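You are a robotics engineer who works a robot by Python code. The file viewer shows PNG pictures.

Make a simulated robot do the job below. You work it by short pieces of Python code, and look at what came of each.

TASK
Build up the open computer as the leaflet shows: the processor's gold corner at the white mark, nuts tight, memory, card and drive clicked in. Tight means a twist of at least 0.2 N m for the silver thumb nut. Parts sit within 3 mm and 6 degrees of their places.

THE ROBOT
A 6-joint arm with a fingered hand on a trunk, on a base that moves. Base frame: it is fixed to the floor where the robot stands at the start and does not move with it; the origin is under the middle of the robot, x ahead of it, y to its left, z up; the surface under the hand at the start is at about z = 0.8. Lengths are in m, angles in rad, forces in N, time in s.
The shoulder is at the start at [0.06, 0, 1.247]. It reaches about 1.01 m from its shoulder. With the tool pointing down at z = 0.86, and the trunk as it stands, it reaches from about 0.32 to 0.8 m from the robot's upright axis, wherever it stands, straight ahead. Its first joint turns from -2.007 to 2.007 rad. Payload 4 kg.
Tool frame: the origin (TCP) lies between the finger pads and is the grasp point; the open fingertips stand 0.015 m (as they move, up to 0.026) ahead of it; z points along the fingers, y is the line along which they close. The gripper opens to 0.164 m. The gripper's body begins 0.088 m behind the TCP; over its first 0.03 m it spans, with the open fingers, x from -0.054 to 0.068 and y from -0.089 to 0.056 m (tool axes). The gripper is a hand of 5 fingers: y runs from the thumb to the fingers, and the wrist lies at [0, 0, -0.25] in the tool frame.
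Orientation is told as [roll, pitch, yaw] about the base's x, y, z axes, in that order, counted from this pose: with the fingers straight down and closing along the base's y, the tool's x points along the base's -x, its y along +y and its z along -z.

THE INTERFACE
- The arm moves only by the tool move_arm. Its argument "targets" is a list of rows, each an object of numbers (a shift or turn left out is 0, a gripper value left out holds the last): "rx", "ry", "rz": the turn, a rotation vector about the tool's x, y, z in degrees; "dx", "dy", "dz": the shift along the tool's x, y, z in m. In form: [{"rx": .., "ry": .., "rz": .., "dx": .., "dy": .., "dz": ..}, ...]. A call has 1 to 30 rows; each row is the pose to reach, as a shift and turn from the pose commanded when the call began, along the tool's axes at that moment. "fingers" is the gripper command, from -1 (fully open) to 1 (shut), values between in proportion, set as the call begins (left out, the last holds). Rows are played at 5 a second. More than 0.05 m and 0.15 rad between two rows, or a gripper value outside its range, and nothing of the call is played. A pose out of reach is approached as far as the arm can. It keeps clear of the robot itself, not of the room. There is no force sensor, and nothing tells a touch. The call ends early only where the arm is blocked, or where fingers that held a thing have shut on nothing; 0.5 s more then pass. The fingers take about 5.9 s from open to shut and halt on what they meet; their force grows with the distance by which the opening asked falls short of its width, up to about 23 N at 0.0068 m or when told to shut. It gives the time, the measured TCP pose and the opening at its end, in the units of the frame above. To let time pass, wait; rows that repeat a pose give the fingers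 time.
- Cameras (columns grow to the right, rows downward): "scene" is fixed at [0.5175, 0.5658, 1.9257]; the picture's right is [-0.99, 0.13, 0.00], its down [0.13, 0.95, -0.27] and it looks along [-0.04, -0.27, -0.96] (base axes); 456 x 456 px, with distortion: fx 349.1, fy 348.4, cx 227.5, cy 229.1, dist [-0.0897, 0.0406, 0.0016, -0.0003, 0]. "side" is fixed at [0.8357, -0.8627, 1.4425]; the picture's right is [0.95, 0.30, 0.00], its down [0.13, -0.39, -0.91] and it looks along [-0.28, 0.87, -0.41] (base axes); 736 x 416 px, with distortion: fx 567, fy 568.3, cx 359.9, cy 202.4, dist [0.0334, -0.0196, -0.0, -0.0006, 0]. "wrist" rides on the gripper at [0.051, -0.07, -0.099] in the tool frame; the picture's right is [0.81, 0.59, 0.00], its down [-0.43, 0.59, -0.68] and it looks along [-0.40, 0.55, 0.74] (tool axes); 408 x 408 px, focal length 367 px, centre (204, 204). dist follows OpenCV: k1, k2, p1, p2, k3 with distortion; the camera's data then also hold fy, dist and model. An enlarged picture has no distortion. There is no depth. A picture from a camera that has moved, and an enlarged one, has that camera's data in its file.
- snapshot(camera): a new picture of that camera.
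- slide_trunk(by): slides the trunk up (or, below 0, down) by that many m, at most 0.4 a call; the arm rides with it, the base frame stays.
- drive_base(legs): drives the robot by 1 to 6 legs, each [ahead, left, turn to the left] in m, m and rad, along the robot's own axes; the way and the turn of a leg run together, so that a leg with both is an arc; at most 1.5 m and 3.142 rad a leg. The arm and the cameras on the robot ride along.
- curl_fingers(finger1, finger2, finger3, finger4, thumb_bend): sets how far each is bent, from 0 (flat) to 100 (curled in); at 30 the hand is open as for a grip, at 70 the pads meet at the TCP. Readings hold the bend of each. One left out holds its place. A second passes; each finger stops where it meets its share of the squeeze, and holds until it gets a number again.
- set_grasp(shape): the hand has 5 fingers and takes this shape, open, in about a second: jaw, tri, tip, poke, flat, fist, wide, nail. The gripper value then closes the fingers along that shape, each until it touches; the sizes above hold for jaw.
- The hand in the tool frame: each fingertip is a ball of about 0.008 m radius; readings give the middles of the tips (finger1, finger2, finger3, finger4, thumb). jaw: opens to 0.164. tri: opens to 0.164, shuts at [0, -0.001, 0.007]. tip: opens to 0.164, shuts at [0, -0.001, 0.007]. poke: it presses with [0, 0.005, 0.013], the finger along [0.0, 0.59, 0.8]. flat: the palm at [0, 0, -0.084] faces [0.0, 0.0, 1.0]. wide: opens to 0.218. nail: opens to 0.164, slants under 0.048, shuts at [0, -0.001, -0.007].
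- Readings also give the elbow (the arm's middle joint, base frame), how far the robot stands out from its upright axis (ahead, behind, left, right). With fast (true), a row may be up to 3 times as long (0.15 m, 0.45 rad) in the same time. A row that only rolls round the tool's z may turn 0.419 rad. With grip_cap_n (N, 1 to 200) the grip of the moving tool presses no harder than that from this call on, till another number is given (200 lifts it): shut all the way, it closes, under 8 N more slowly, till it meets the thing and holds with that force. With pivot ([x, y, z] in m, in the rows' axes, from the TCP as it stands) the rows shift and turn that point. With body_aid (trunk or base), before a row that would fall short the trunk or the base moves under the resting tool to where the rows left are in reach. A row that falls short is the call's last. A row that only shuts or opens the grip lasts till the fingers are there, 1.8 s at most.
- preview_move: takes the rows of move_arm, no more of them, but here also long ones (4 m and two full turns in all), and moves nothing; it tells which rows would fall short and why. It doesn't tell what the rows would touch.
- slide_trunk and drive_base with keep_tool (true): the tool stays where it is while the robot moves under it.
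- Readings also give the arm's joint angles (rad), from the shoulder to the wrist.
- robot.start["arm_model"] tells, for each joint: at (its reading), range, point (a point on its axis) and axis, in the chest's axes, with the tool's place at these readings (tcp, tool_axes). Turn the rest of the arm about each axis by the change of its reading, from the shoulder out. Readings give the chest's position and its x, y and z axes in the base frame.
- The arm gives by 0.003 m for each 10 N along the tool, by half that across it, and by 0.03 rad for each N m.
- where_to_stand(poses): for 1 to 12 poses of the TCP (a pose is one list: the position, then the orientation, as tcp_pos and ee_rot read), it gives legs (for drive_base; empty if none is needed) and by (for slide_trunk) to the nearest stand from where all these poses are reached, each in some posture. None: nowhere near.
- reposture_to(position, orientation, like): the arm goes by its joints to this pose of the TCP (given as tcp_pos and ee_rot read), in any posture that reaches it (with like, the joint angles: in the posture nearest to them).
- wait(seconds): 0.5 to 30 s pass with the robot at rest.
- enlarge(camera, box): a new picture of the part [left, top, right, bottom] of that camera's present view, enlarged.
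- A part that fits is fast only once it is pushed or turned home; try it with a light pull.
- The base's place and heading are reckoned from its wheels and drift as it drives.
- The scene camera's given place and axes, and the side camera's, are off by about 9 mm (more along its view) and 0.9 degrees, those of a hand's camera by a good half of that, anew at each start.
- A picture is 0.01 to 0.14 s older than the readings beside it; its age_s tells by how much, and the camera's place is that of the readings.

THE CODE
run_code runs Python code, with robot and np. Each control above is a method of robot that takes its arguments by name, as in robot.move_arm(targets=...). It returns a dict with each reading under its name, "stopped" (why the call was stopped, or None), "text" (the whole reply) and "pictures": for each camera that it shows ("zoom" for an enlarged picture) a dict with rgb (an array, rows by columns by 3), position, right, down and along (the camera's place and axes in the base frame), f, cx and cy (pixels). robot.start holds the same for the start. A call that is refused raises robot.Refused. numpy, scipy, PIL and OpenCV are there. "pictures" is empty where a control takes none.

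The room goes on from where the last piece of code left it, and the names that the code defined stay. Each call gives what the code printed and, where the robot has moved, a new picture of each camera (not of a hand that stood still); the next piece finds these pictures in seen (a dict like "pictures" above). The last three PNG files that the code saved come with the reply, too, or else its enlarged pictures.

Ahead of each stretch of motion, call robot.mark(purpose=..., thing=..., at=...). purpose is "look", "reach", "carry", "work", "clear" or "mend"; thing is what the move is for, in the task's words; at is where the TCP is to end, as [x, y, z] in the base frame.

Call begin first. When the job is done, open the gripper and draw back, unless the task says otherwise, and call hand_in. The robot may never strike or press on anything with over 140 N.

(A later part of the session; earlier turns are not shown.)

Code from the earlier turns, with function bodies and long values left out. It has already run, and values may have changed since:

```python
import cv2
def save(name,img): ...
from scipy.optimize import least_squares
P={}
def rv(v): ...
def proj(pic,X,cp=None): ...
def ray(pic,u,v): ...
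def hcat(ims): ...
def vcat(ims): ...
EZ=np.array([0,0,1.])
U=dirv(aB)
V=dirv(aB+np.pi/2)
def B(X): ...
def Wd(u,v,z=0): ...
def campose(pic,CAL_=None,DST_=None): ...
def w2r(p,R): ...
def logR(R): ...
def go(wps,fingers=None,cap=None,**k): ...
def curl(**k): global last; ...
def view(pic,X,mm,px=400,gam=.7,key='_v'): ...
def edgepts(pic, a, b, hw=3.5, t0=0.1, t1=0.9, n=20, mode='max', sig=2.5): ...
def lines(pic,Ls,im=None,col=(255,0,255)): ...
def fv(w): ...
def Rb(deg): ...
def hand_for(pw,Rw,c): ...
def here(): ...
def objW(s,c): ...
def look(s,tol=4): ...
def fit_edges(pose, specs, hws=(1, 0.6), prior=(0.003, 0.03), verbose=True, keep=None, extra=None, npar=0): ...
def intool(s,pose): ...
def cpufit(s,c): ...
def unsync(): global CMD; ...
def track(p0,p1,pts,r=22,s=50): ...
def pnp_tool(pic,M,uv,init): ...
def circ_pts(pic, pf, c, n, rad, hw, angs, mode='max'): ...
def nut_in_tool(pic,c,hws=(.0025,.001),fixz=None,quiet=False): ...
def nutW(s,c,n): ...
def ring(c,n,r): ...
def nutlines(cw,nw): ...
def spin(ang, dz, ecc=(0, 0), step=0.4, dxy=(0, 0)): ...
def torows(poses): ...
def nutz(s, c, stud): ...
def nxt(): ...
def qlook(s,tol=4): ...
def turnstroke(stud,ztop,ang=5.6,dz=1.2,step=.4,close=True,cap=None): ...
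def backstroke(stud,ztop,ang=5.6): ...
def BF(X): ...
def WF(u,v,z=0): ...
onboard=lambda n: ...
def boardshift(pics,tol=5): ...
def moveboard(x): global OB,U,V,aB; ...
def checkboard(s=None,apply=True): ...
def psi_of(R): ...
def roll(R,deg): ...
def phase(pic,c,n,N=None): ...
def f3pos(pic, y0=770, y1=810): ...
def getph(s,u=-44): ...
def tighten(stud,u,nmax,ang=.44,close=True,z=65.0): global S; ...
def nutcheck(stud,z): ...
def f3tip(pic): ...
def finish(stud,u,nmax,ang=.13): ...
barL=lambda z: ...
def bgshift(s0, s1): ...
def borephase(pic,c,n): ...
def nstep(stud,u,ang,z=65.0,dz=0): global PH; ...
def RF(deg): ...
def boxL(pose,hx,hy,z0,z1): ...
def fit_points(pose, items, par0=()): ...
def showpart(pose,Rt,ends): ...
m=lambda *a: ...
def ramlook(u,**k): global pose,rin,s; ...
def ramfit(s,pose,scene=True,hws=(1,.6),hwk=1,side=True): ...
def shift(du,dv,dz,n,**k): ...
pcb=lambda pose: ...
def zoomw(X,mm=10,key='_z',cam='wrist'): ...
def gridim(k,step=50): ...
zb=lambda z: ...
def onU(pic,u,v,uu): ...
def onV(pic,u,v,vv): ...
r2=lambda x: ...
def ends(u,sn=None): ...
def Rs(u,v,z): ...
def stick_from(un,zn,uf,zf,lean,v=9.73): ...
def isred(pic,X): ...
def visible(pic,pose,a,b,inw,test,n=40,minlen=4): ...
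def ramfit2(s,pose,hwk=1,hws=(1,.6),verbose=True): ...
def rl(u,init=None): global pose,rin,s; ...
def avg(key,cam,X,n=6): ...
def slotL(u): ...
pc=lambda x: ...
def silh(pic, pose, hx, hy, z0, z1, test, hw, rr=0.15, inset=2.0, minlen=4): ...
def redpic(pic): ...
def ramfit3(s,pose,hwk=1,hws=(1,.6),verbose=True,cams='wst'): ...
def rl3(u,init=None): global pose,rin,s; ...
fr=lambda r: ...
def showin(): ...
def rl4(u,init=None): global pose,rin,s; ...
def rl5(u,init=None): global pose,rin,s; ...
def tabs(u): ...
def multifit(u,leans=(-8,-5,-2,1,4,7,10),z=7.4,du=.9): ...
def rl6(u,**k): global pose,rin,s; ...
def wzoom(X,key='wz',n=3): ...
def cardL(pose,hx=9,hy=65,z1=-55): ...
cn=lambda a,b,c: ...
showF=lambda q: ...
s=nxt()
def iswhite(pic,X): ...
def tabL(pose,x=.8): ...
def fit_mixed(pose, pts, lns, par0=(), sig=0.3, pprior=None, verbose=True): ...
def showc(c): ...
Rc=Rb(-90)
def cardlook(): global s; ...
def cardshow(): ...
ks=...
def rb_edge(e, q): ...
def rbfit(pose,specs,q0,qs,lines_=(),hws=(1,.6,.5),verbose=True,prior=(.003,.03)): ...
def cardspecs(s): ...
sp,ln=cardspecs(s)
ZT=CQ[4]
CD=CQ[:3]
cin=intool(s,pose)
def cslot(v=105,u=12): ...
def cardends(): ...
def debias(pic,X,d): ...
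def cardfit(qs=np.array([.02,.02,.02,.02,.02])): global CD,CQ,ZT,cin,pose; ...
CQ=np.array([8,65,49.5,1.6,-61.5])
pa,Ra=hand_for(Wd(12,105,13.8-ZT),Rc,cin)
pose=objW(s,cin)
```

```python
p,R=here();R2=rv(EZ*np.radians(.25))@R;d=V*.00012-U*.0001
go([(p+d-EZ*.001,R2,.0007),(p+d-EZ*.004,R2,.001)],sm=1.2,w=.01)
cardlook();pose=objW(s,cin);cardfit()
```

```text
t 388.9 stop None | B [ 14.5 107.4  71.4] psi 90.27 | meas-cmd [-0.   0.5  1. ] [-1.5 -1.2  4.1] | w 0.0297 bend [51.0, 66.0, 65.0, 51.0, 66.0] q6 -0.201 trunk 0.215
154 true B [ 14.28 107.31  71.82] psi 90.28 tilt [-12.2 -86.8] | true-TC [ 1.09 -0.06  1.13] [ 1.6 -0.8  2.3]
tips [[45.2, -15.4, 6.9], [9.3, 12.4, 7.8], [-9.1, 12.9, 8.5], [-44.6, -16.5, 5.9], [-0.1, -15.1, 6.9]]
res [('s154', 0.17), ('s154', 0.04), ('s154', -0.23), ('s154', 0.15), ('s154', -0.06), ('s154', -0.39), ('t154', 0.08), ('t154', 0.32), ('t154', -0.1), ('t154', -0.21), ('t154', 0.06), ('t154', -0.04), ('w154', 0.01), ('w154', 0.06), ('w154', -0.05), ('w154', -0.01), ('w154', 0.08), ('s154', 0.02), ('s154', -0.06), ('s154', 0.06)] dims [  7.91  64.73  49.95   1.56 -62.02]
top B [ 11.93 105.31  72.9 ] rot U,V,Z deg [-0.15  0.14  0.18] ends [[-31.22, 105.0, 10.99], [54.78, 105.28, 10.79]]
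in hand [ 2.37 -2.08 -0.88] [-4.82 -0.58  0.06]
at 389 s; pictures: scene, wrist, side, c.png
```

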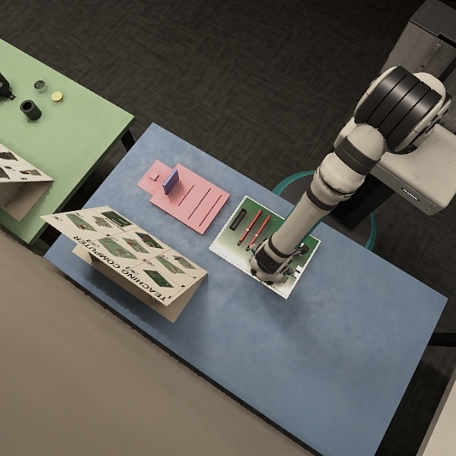

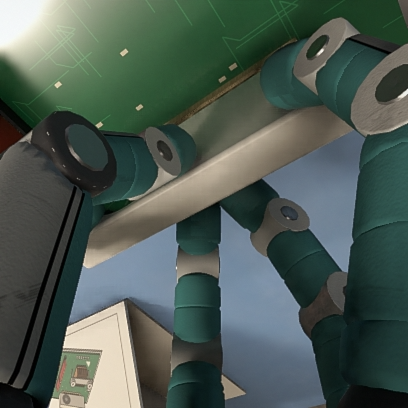

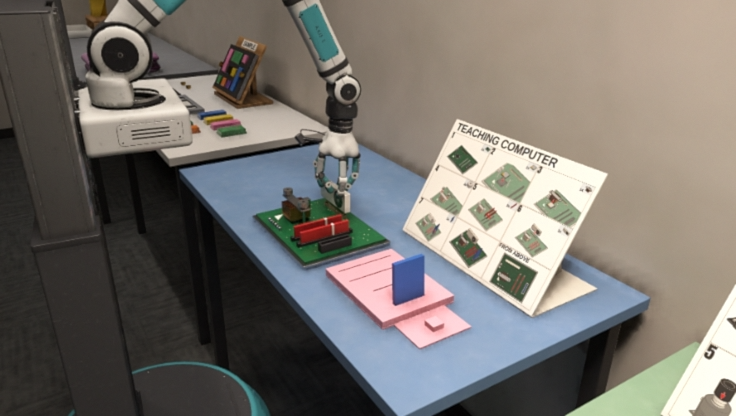

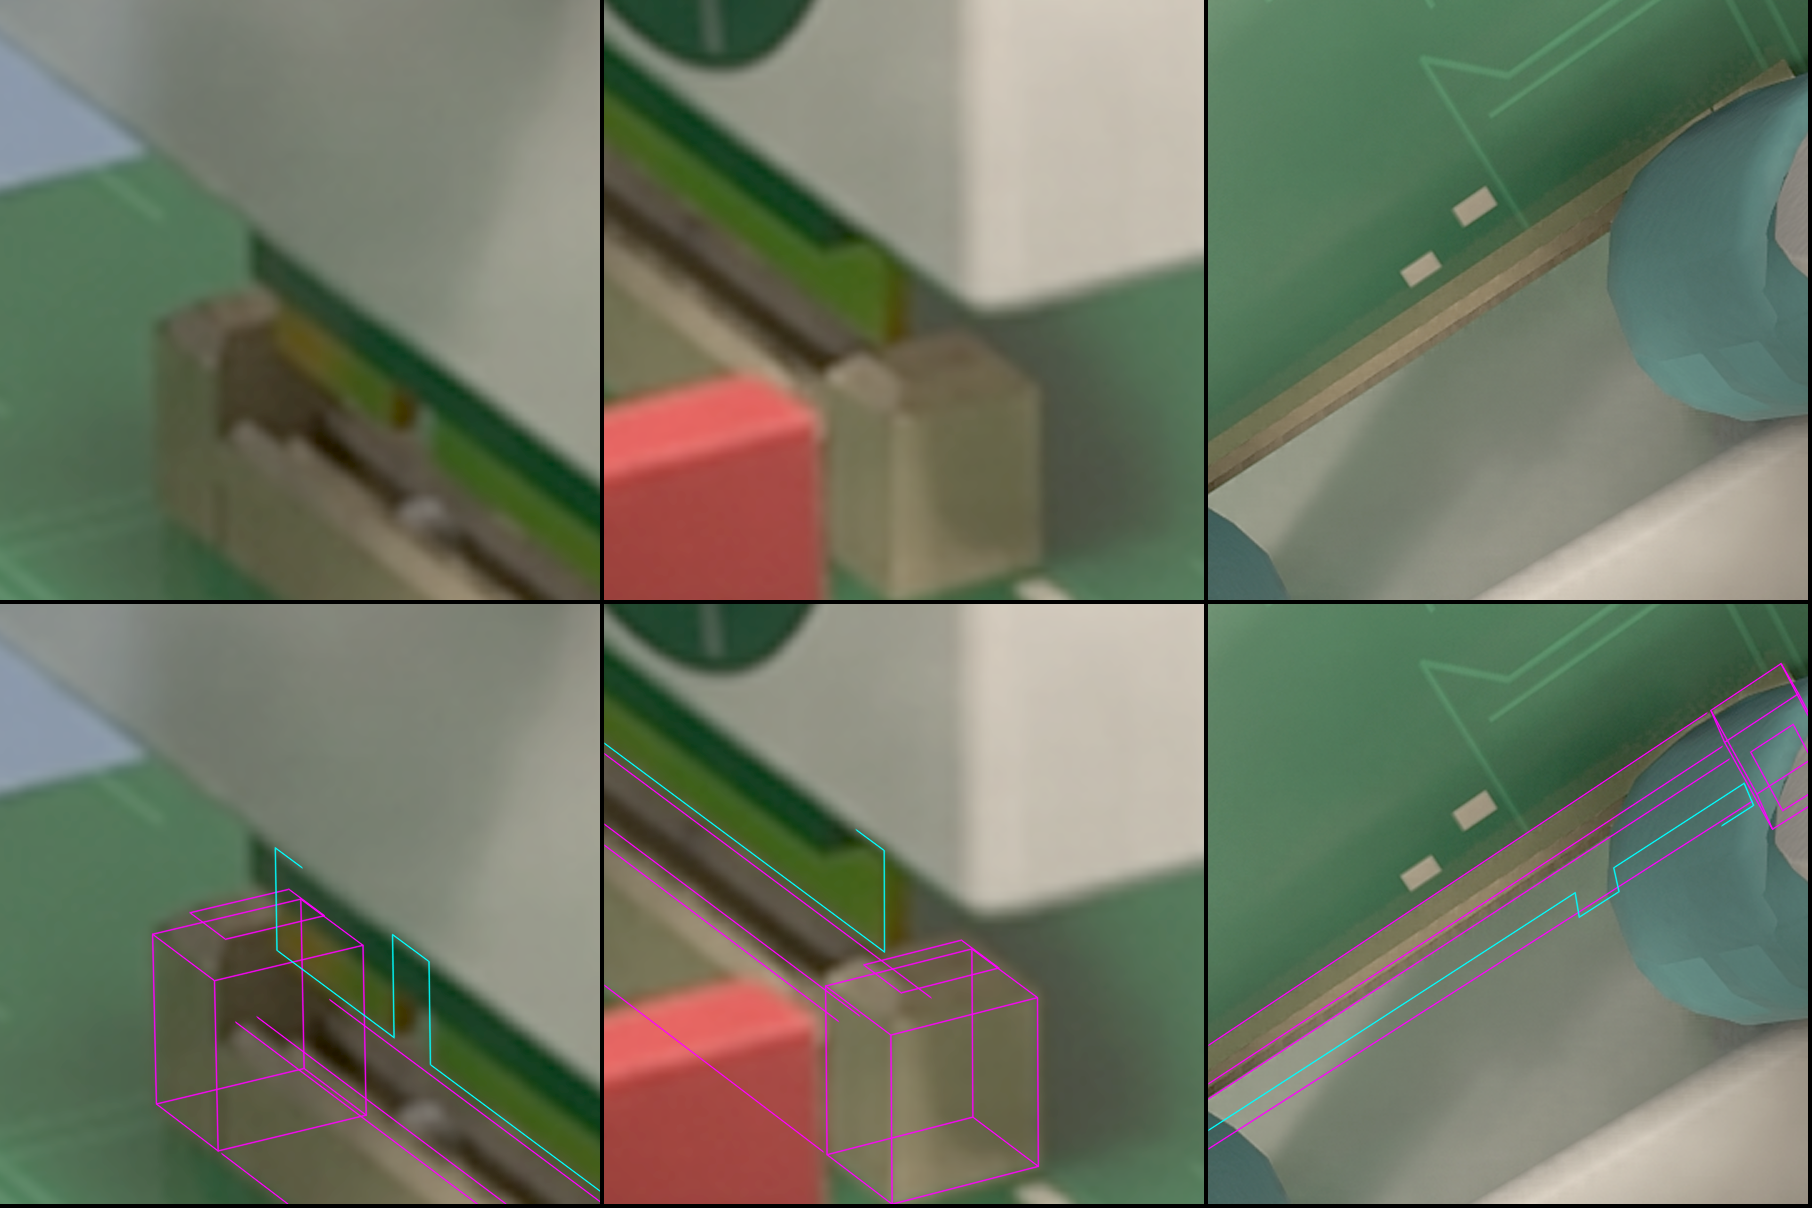

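```python
p,R=here();d=-V*.00015
robot.mark(purpose='work',thing='card',at=[float(x) for x in w2r(p-EZ*.009,R)[0]])
go([(p+d-EZ*.0075,R,.001)],sm=1.2,w=.01)
cardlook();pose=objW(s,cin);cardfit()
```

```text
t 391.1 stop None | B [ 14.2 107.2  64.4] psi 90.22 | meas-cmd [-0.1  0.1  0.1] [ 0.9  1.4 -1.1] | w 0.0294 bend [51.0, 67.0, 66.0, 50.0, 66.0] q6 -0.201 trunk 0.215
155 true B [ 13.87 107.55  65.74] psi 90.28 tilt [-13.3 -86. ] | true-TC [0.67 0.33 2.55] [2.5 0.3 2.3]
tips [[45.3, -16.9, 7.6], [8.6, 12.2, 6.9], [-8.9, 11.7, 8.0], [-46.0, -16.1, 5.4], [0.0, -16.7, 7.3]]
res [('s155', 0.02), ('s155', -0.01), ('s155', -0.26), ('s155', -0.0), ('s155', -0.06), ('s155', -0.26), ('t155', 0.11), ('t155', 0.27), ('t155', 0.04), ('t155', -0.2), ('t155', -0.07), ('t155', -0.05), ('w155', -0.01), ('w155', 0.07), ('w155', -0.05), ('w155', 0.01), ('w155', -0.03)] dims [  7.91  64.73  49.95   1.56 -62.02]
top B [ 12.16 104.36  70.18] rot U,V,Z deg [0.84 0.61 0.28] ends [[-31.49, 105.05, 8.63], [54.5, 105.48, 7.72]]
in hand [ 1.78 -3.54 -4.13] [-5.77 -0.18 -0.07]
at 391 s; pictures: scene, wrist, side, c.png
```

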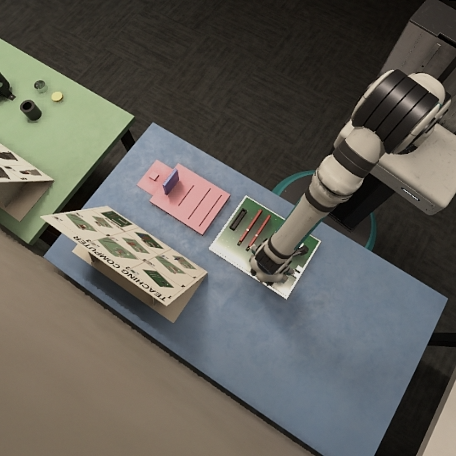

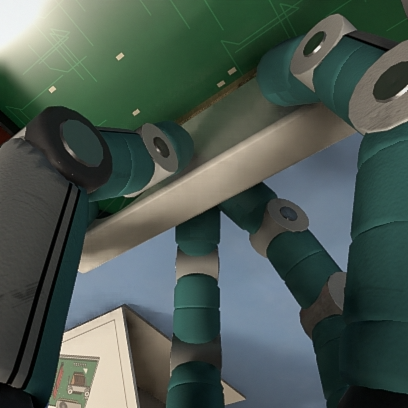

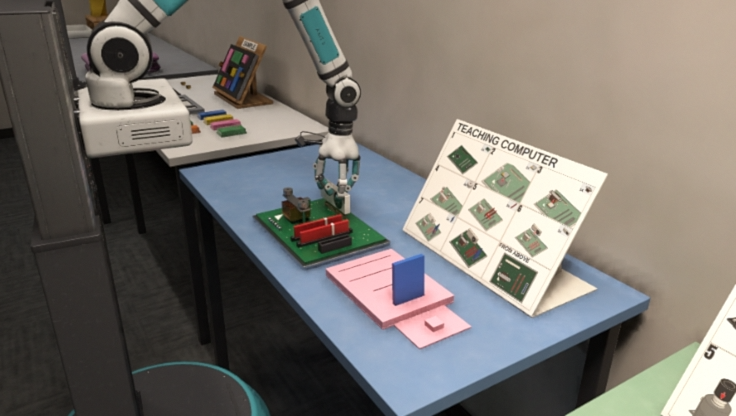

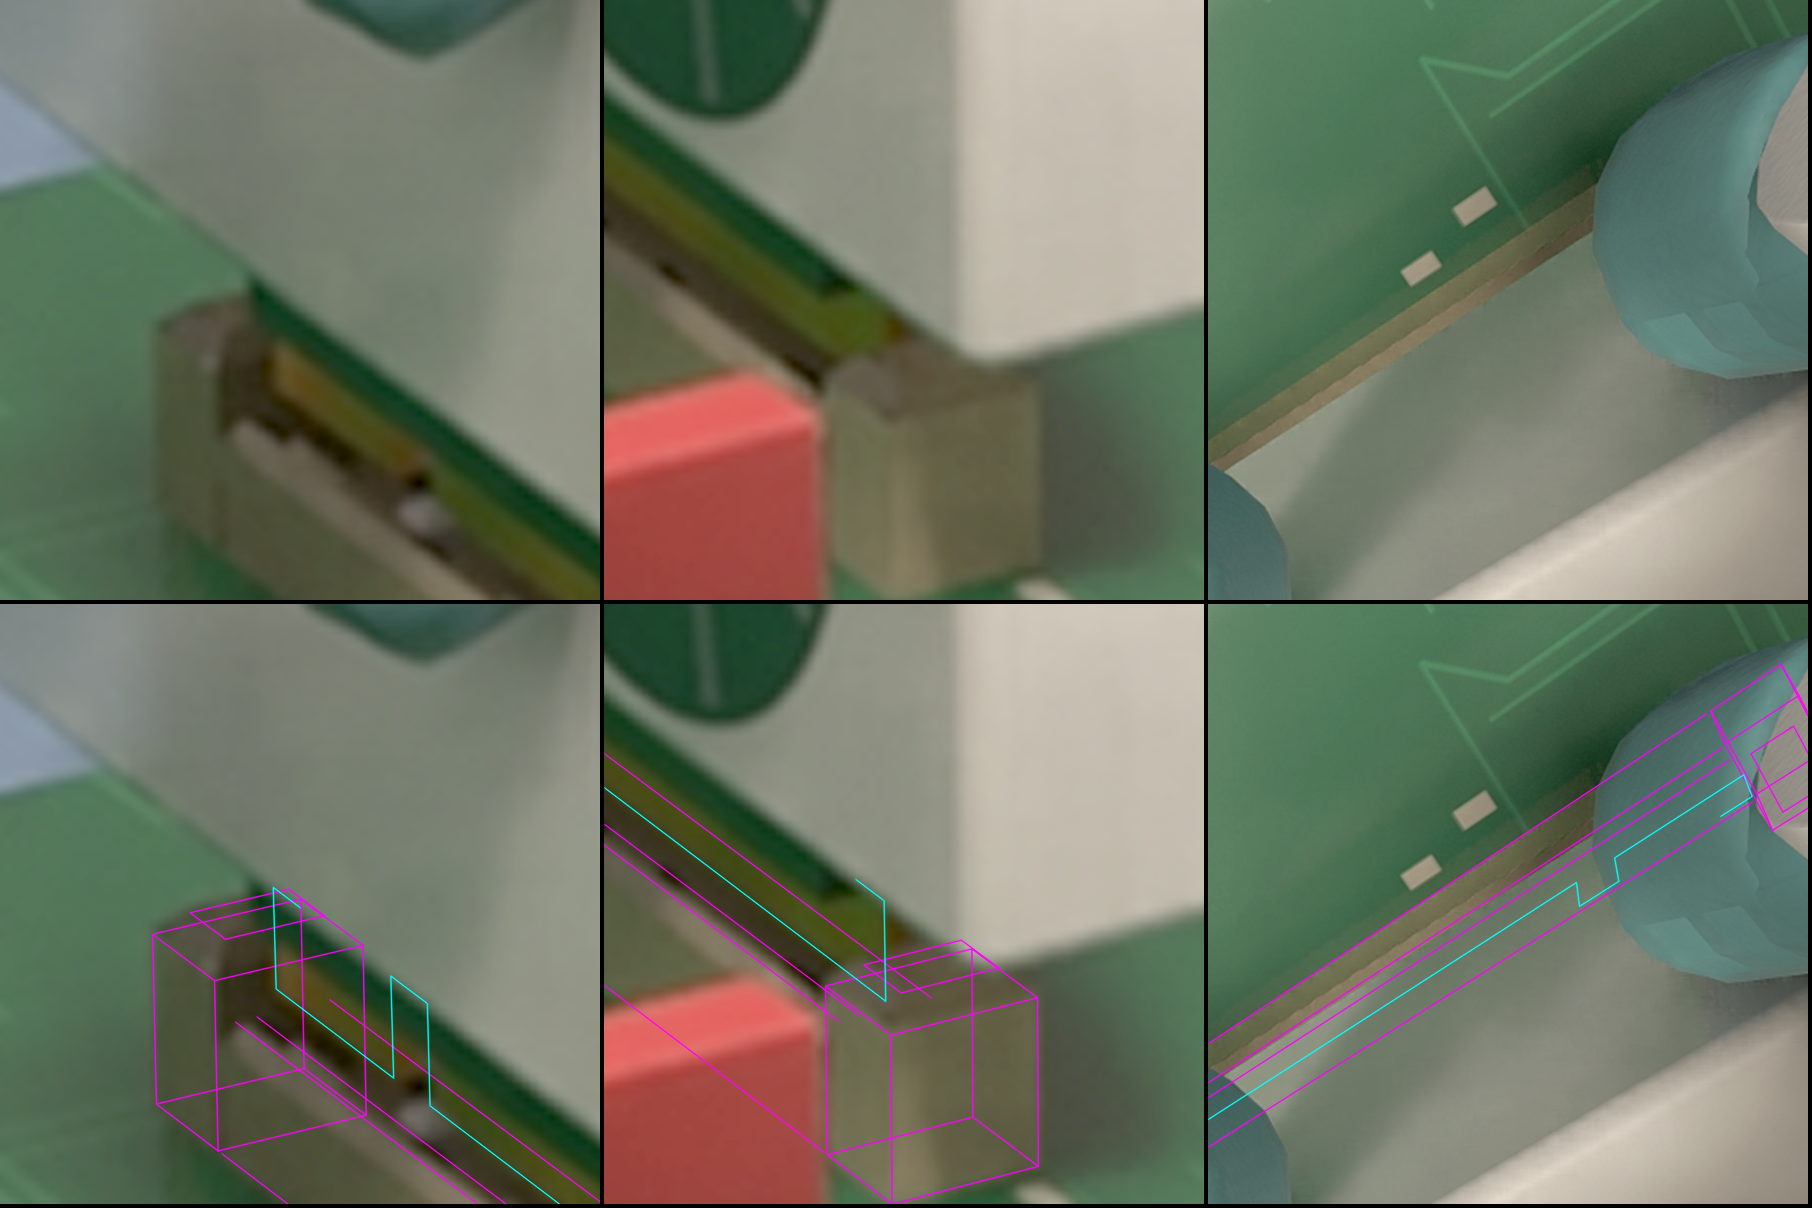

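```python
curl(finger1=52,finger4=52,finger2=70.5,finger3=70.5,thumb_bend=71)
cardlook();cardfit()
```

```text
t 392.4 stop None | B [ 14.4 108.5  64.9] psi 90.10 | meas-cmd [ 0.5  1.  -0.8] [ 5.1 -0.6 -3.1] | w 0.0291 bend [51.0, 64.0, 65.0, 52.0, 68.0] q6 -0.197 trunk 0.215
tips [[43.5, -15.5, 7.8], [7.2, 13.1, 10.3], [-8.0, 13.5, 10.4], [-41.9, -15.9, 6.6], [-0.1, -15.0, 8.2]]
156 true B [ 14.26 108.61  66.51] psi 90.23 tilt [-12.2 -81.2] | true-TC [1.05 1.41 3.32] [ 7.3 -0.9  1.4]
tips [[43.5, -15.5, 7.8], [7.2, 13.1, 10.3], [-8.0, 13.5, 10.4], [-41.9, -15.9, 6.6], [-0.1, -15.0, 8.2]]
res [('s156', -0.02), ('s156', 0.08), ('s156', -0.65), ('s156', 0.46), ('s156', 0.13), ('s156', 0.86), ('t156', 0.64), ('t156', 0.14), ('t156', -0.66), ('t156', 0.1), ('t156', 0.38), ('t156', 0.28), ('w156', 0.04), ('w156', -0.09), ('w156', -0.1), ('w156', 0.03), ('w156', 0.19)] dims [  7.96  65.01  49.96   1.55 -62.02]
top B [ 12.72 104.27  69.27] rot U,V,Z deg [1.81 0.98 0.35] ends [[-31.33, 105.95, 8.02], [54.65, 106.49, 6.56]]
in hand [ 1.58 -4.55 -2.37] [-6.46  0.25 -0.2 ]
at 392 s; pictures: scene, wrist, side, c.png
```

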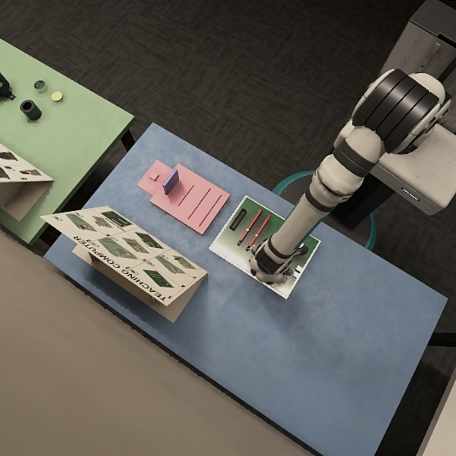

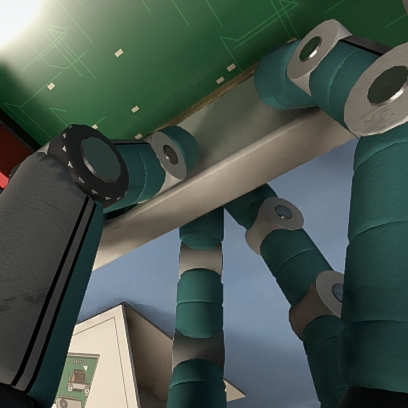

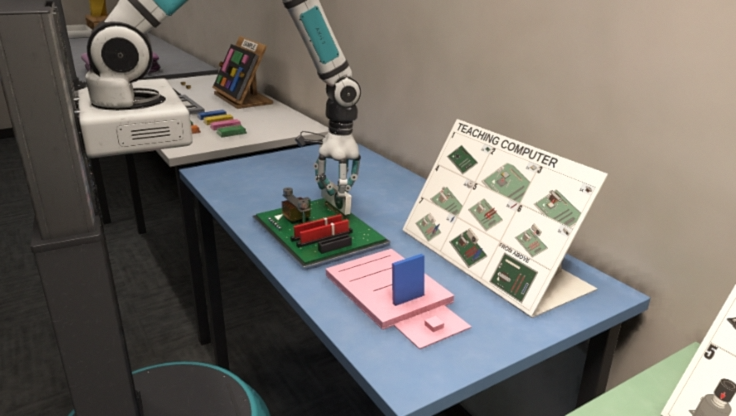

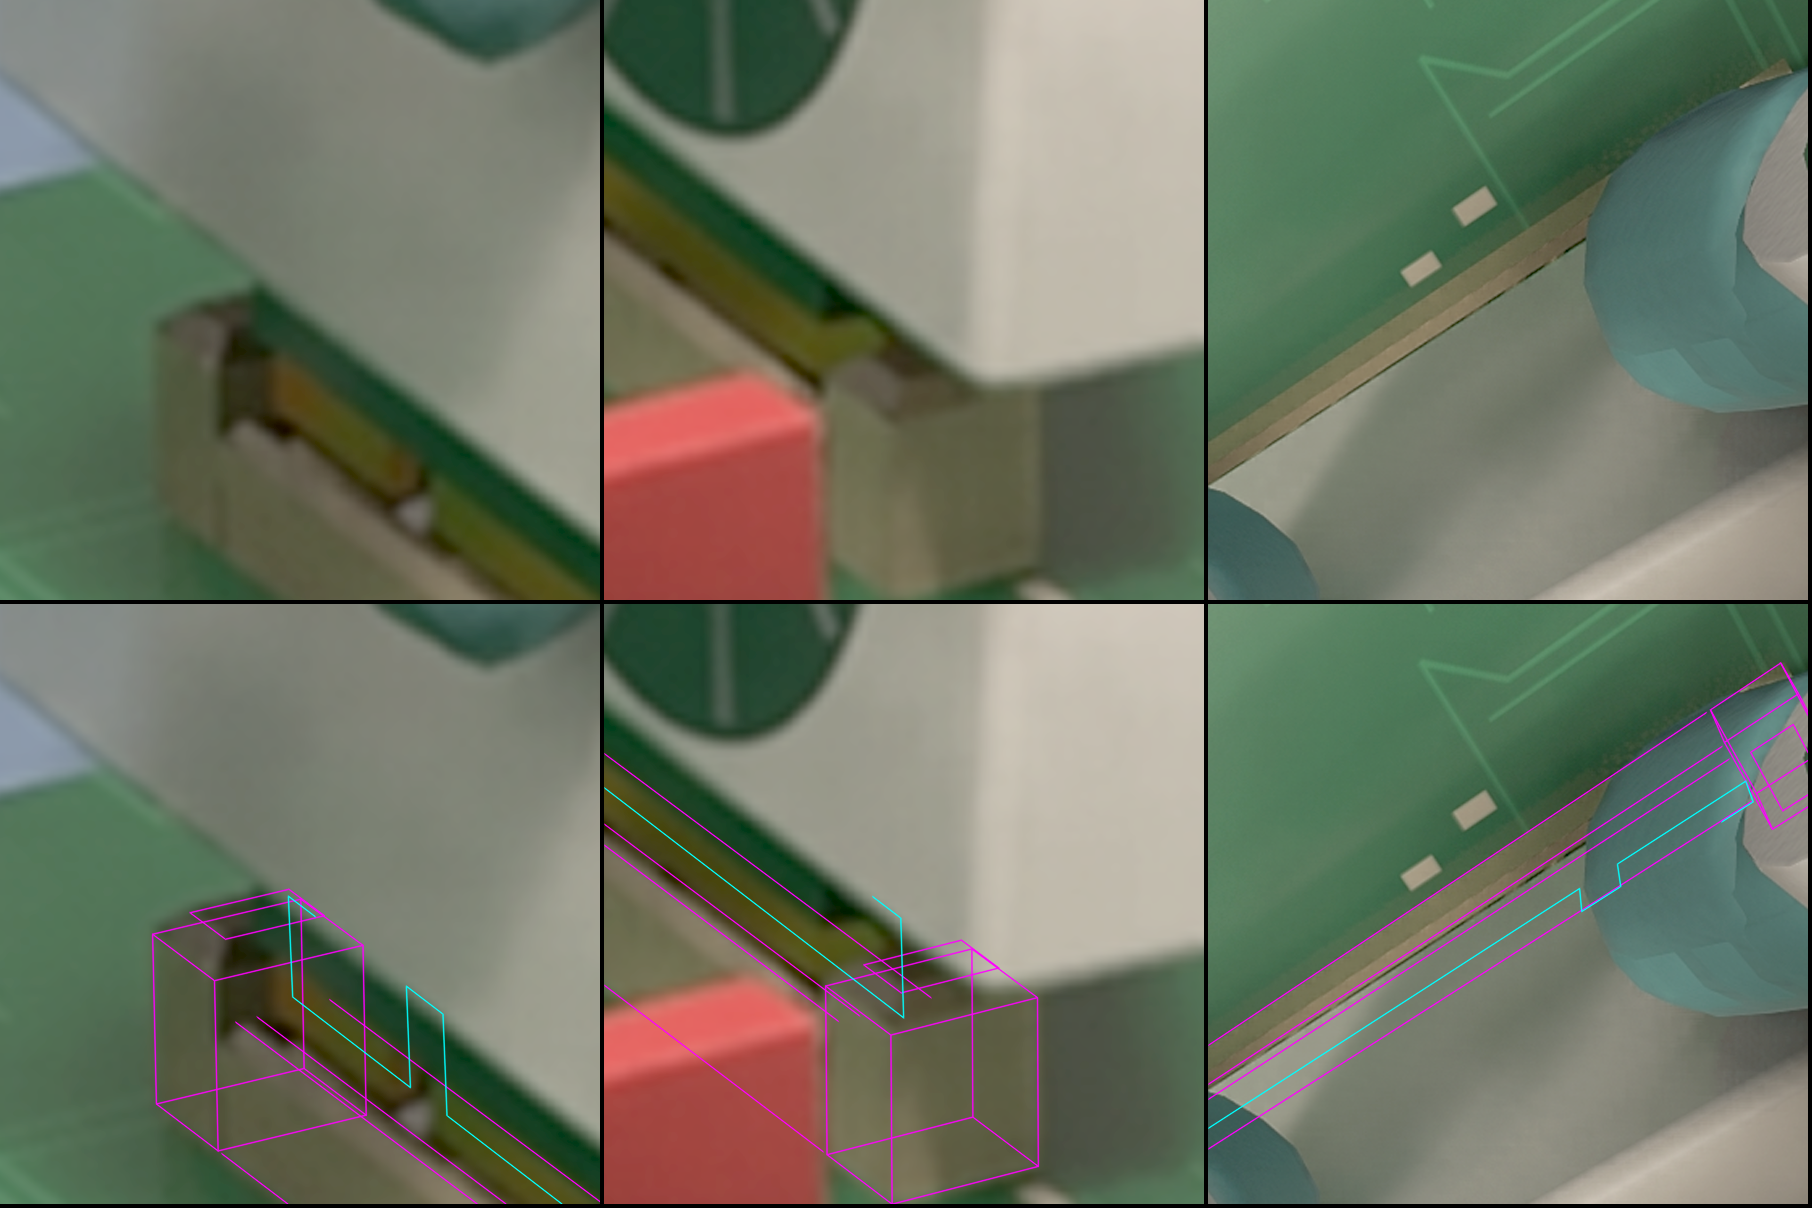

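```python
def card_from(z1,z2,lean,v1=105,v2=105,u=11.6):
    a,b=Wd(u-43,v1,z1),Wd(u+43,v2,z2);y=(b-a)/np.linalg.norm(b-a);x=np.cross(y,EZ);x/=np.linalg.norm(x);R=rv(y*np.radians(lean))@np.stack([x,y,np.cross(x,y)],1)
    return (a+b)/2-R[:,2]*ZT/1000,R
def edge_score(pose,specs,q):
    sc=[]
    for pic,e,hw in specs:
        a,b,r=rb_edge(e,q);cp=campose(pic);X=pose[0]+(pose[1]@(a[:,None]+(b-a)[:,None]*np.linspace(0,1,10))).T;uv=proj(pic,X,cp)
        d=uv[-1]-uv[0];d/=np.linalg.norm(d);n=np.array([-d[1],d[0]]);n*=np.sign(n@(uv.mean(0)-proj(pic,pose[0]+pose[1]@m(0,0,-q[2]/2),cp)))
        k=((X-cp[0])@cp[1][:,2])/P[pic]['f']*1000
        f=lambda o:cv2.remap(P[pic]['rgb'],*[(uv+n*((r+o)/k)[:,None]-.5).astype(np.float32)[None,:,i] for i in(0,1)],cv2.INTER_LINEAR).astype(float)
        sc.append(np.sqrt(np.median(np.linalg.norm(f(.55)-f(-.55),axis=-1))))
    return np.mean(sc)
def cardsearch(zs,leans=np.arange(-7,7.1,.5)):
    sp,_=cardspecs(s);debias('s'+s,Wd(12,105,10),EZ*.0005-V*.0001);debias('t'+s,Wd(12,105,10),(-.2*U+.2*V)*.001)
    c=[(edge_score(card_from(z+d,z-d,l),sp,CQ),z,d,l) for z in zs for d in(-1,-.5,0,.5,1) for l in leans];b=max(c);print('best',np.round(b,2));return card_from(b[1]+b[2],b[1]-b[2],b[3])
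pose=cardsearch(np.arange(6,8.5,.6));cardfit()
```

```text
best [ 8.43  6.6   0.5  -3.  ]
res [('s156', -0.02), ('s156', 0.14), ('s156', -0.23), ('s156', 0.08), ('s156', 0.18), ('s156', -0.56), ('t156', 0.15), ('t156', 0.15), ('t156', -0.52), ('t156', -0.22), ('t156', -0.06), ('t156', -0.16), ('w156', -0.02), ('w156', 0.06), ('w156', 0.02), ('w156', -0.13), ('w156', 0.36)] dims [  7.96  65.    49.96   1.55 -62.02]
top B [ 12.68 108.13  69.17] rot U,V,Z deg [-3.17  0.62 -0.12] ends [[-30.99, 104.8, 7.71], [55.0, 104.6, 6.78]]
in hand [ 1.61 -0.7  -2.58] [-1.49 -0.07  0.31]
at 392 s; pictures: c.png
```

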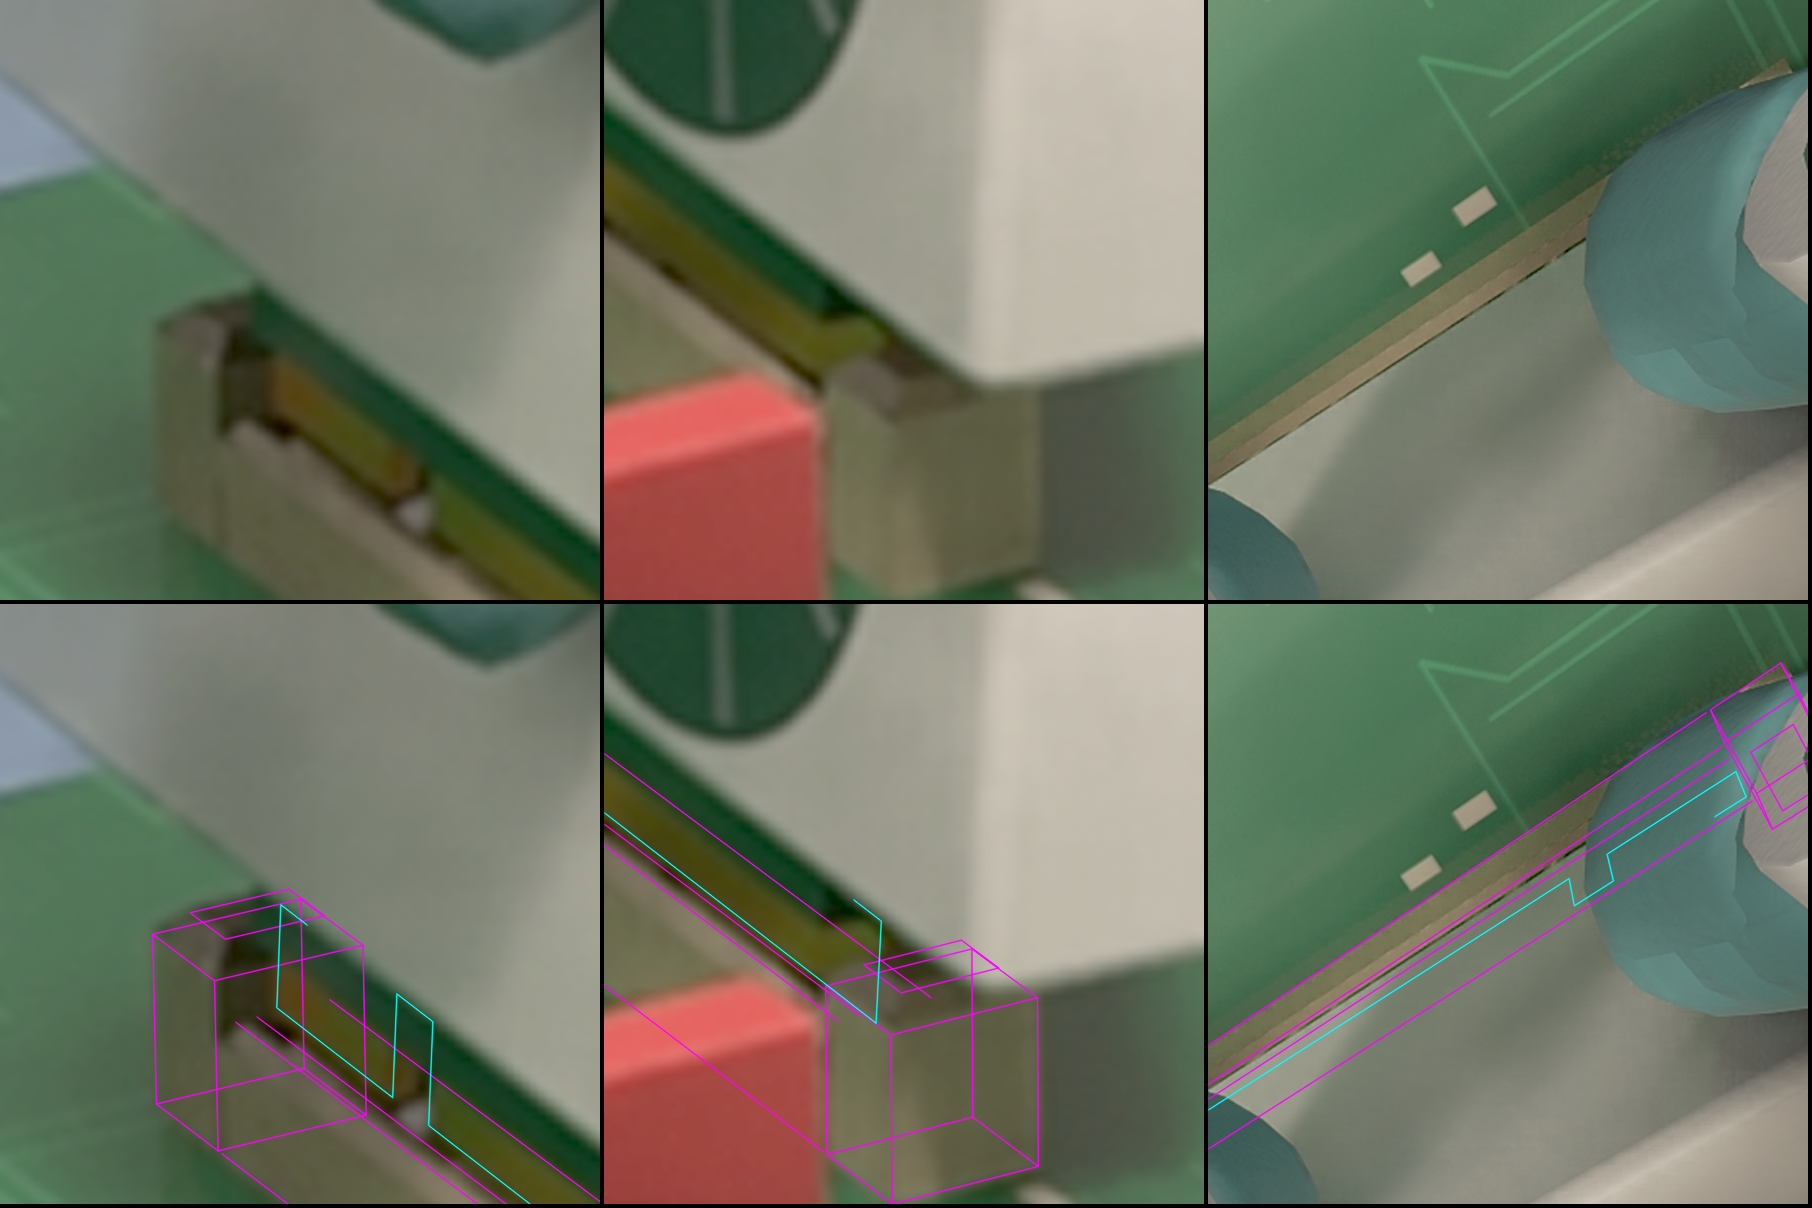

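```python
p,R=here();d=-V*.0033-U*.0012;R2=rv(-V*np.radians(.6))@R
go([(p+d,R2,.0012),(p+d-EZ*.0055-V*.0006,R2,.001)],sm=1.2,w=.01)
cardlook();pose=cardsearch(np.arange(1.8,8,.7),np.arange(-4,4.1,.5));cardfit()
```

```text
t 394.9 stop None | B [ 14.1 105.5  64.7] psi 89.95 | meas-cmd [1.  0.8 3.7] [ 4.3  3.1 -4.2] | w 0.0273 bend [52.0, 63.0, 63.0, 52.0, 70.0] q6 -0.182 trunk 0.215
157 true B [ 14.46 105.39  63.87] psi 89.95 tilt [ -5.3 -76.4] | true-TC [2.46 2.14 6.14] [12.   2.4 -2.7]
tips [[42.1, -14.1, 6.5], [9.1, 15.1, 11.7], [-8.0, 15.7, 12.2], [-42.2, -16.0, 5.0], [0.8, -11.8, 8.1]]
best [ 8.33  6.    1.   -1.5 ]
res [('s157', 0.01), ('s157', -0.02), ('s157', -0.56), ('s157', 0.21), ('s157', -0.07), ('s157', -0.13), ('t157', 0.01), ('t157', 0.1), ('t157', -0.46), ('t157', -0.18), ('t157', -0.18), ('t157', -0.14), ('w157', -0.02), ('w157', 0.04), ('w157', -0.02), ('w157', -0.0), ('w157', -0.01)] dims [  7.94  64.97  49.96   1.55 -62.02]
top B [ 13.04 106.82  68.06] rot U,V,Z deg [-1.69  1.37  0.4 ] ends [[-31.42, 104.7, 7.12], [54.56, 105.27, 5.06]]
in hand [ 1.45  1.1  -4.29] [-2.69  1.05 -0.5 ]
at 395 s; pictures: scene, wrist, side, c.png
```

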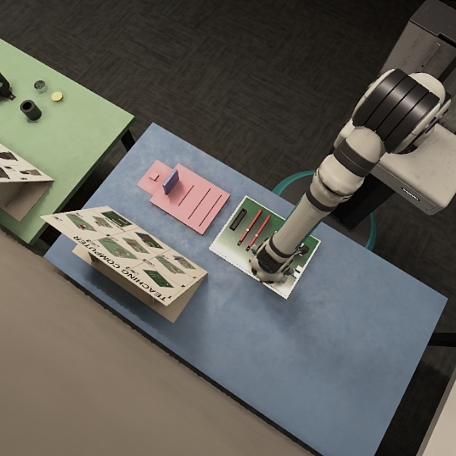

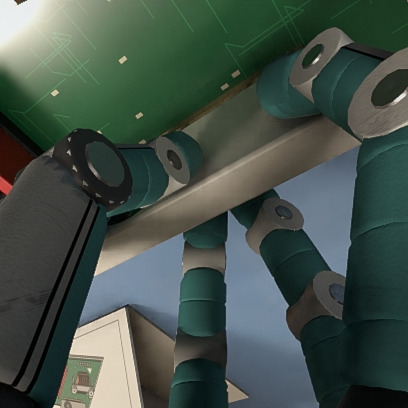

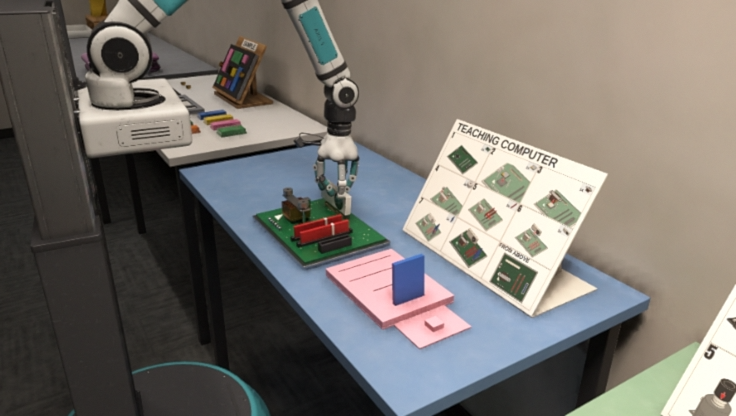

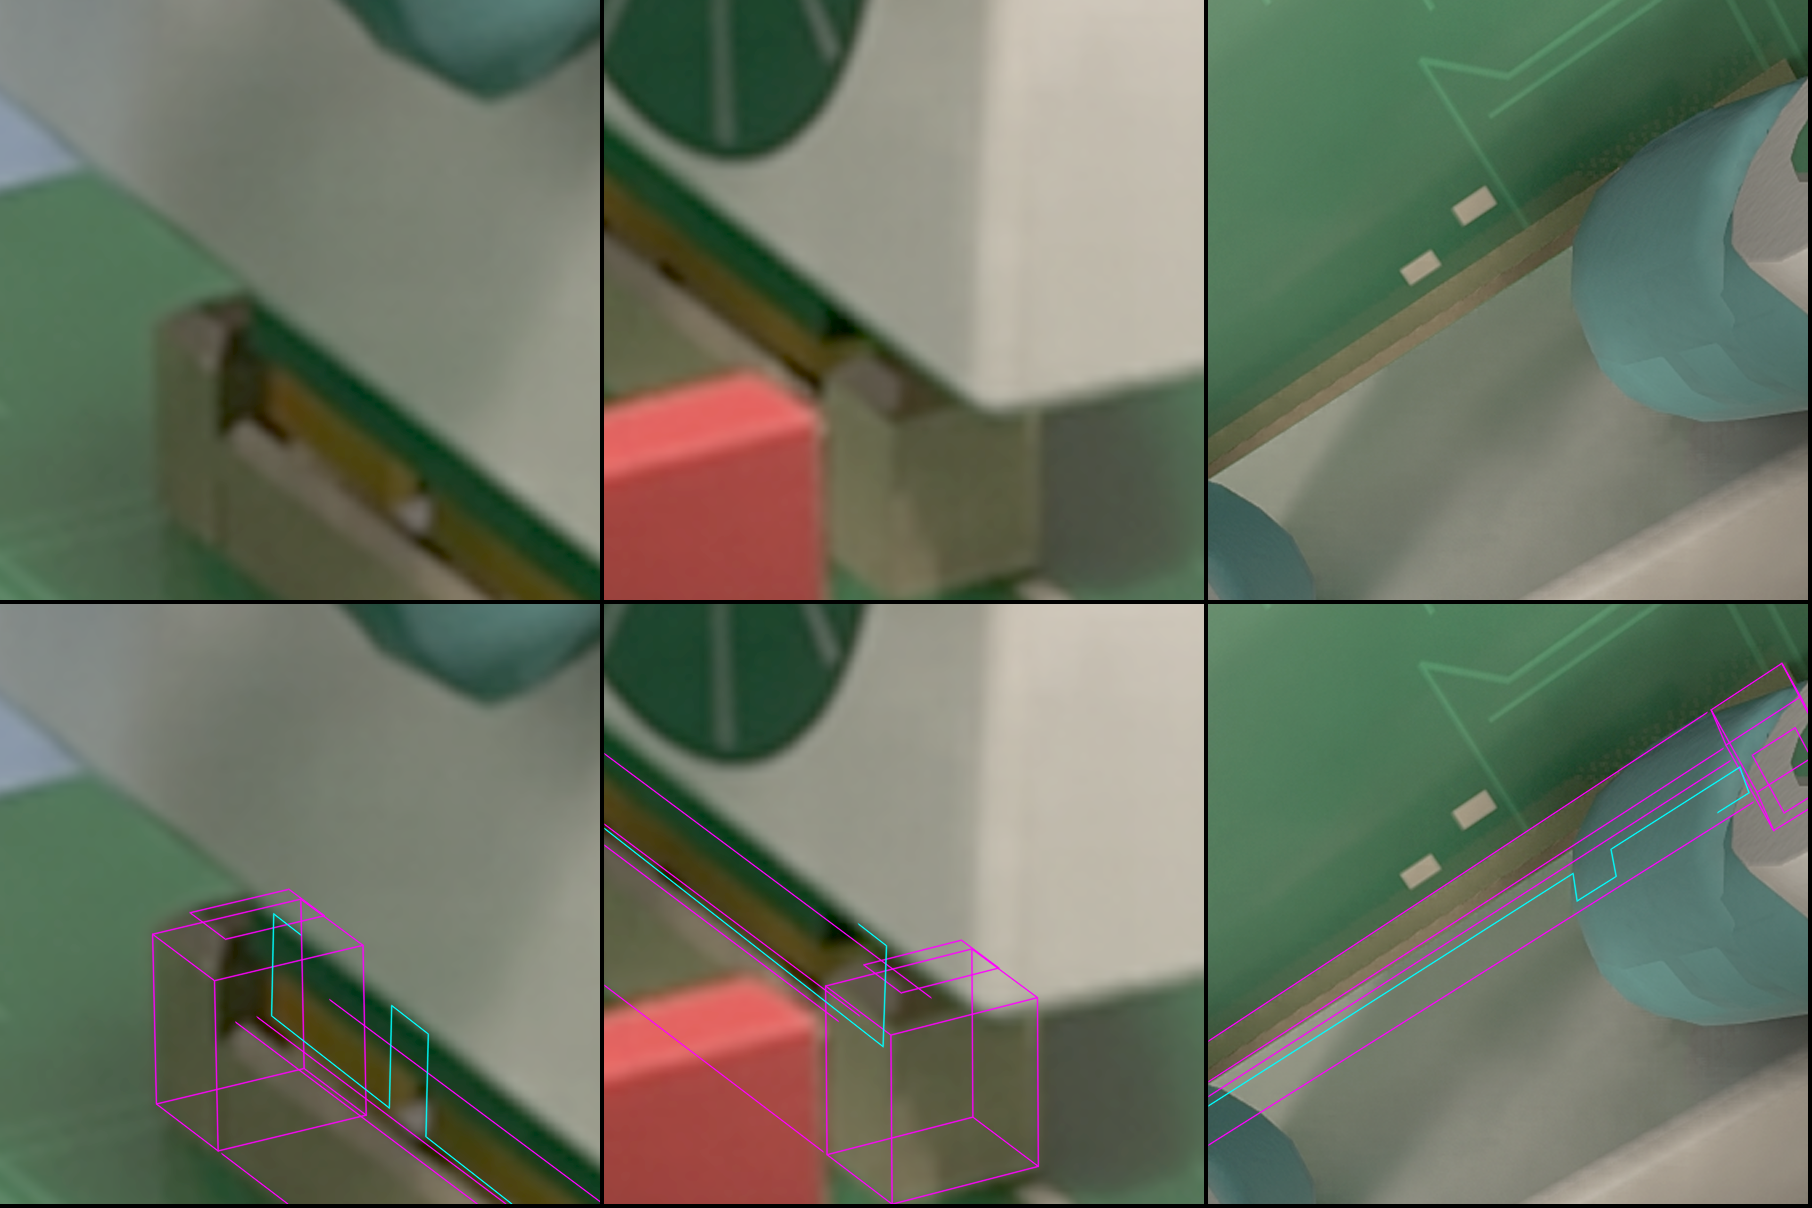

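```python
p,R=here();d=-V*.0016-U*.003;R2=rv(-EZ*np.radians(.25))@rv(-V*np.radians(1.4))@R
go([(p+d-EZ*.001,R2,.001),(p+d-EZ*.0045-V*.0006,R2,.001)],sm=1.2,w=.01)
cardlook();pose=cardsearch(np.arange(1.8,7,.7),np.arange(-4,4.1,.5));cardfit()
```

```text
t 396.8 stop None | B [ 11.7 103.9  59.1] psi 89.46 | meas-cmd [ 0.2  0.7 -0.3] [ 1.6 -9.8 -1.7] | w 0.0284 bend [52.0, 61.0, 62.0, 52.0, 70.0] q6 -0.096 trunk 0.215
158 true B [ 12.12 103.61  60.28] psi 89.55 tilt [ 27.3 -75.1] | true-TC [3.09 2.63 7.04] [13.5 -6.1 -2.9]
tips [[42.2, -13.9, 6.4], [7.7, 17.2, 13.0], [-8.6, 18.7, 11.8], [-42.7, -15.8, 7.0], [0.0, -7.0, 8.3]]
best [ 8.37  2.5  -0.5  -3.  ]
res [('s158', -0.06), ('s158', 0.11), ('s158', -0.22), ('s158', 0.18), ('s158', 0.17), ('s158', -0.46), ('t158', -0.03), ('t158', 0.16), ('t158', -0.26), ('t158', -0.3), ('t158', -0.05), ('t158', -0.17), ('w158', -0.02), ('w158', 0.04), ('w158', -0.0), ('w158', -0.03), ('w158', 0.13)] dims [  7.94  64.97  49.96   1.55 -62.02]
top B [ 11.33 108.4   64.63] rot U,V,Z deg [-3.19 -0.61 -0.03] ends [[-31.01, 104.96, 2.26], [54.99, 104.95, 3.18]]
in hand [ 0.7   4.45 -4.72] [-1.12  0.96 -0.39]
at 397 s; pictures: scene, wrist, side, c.png
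```

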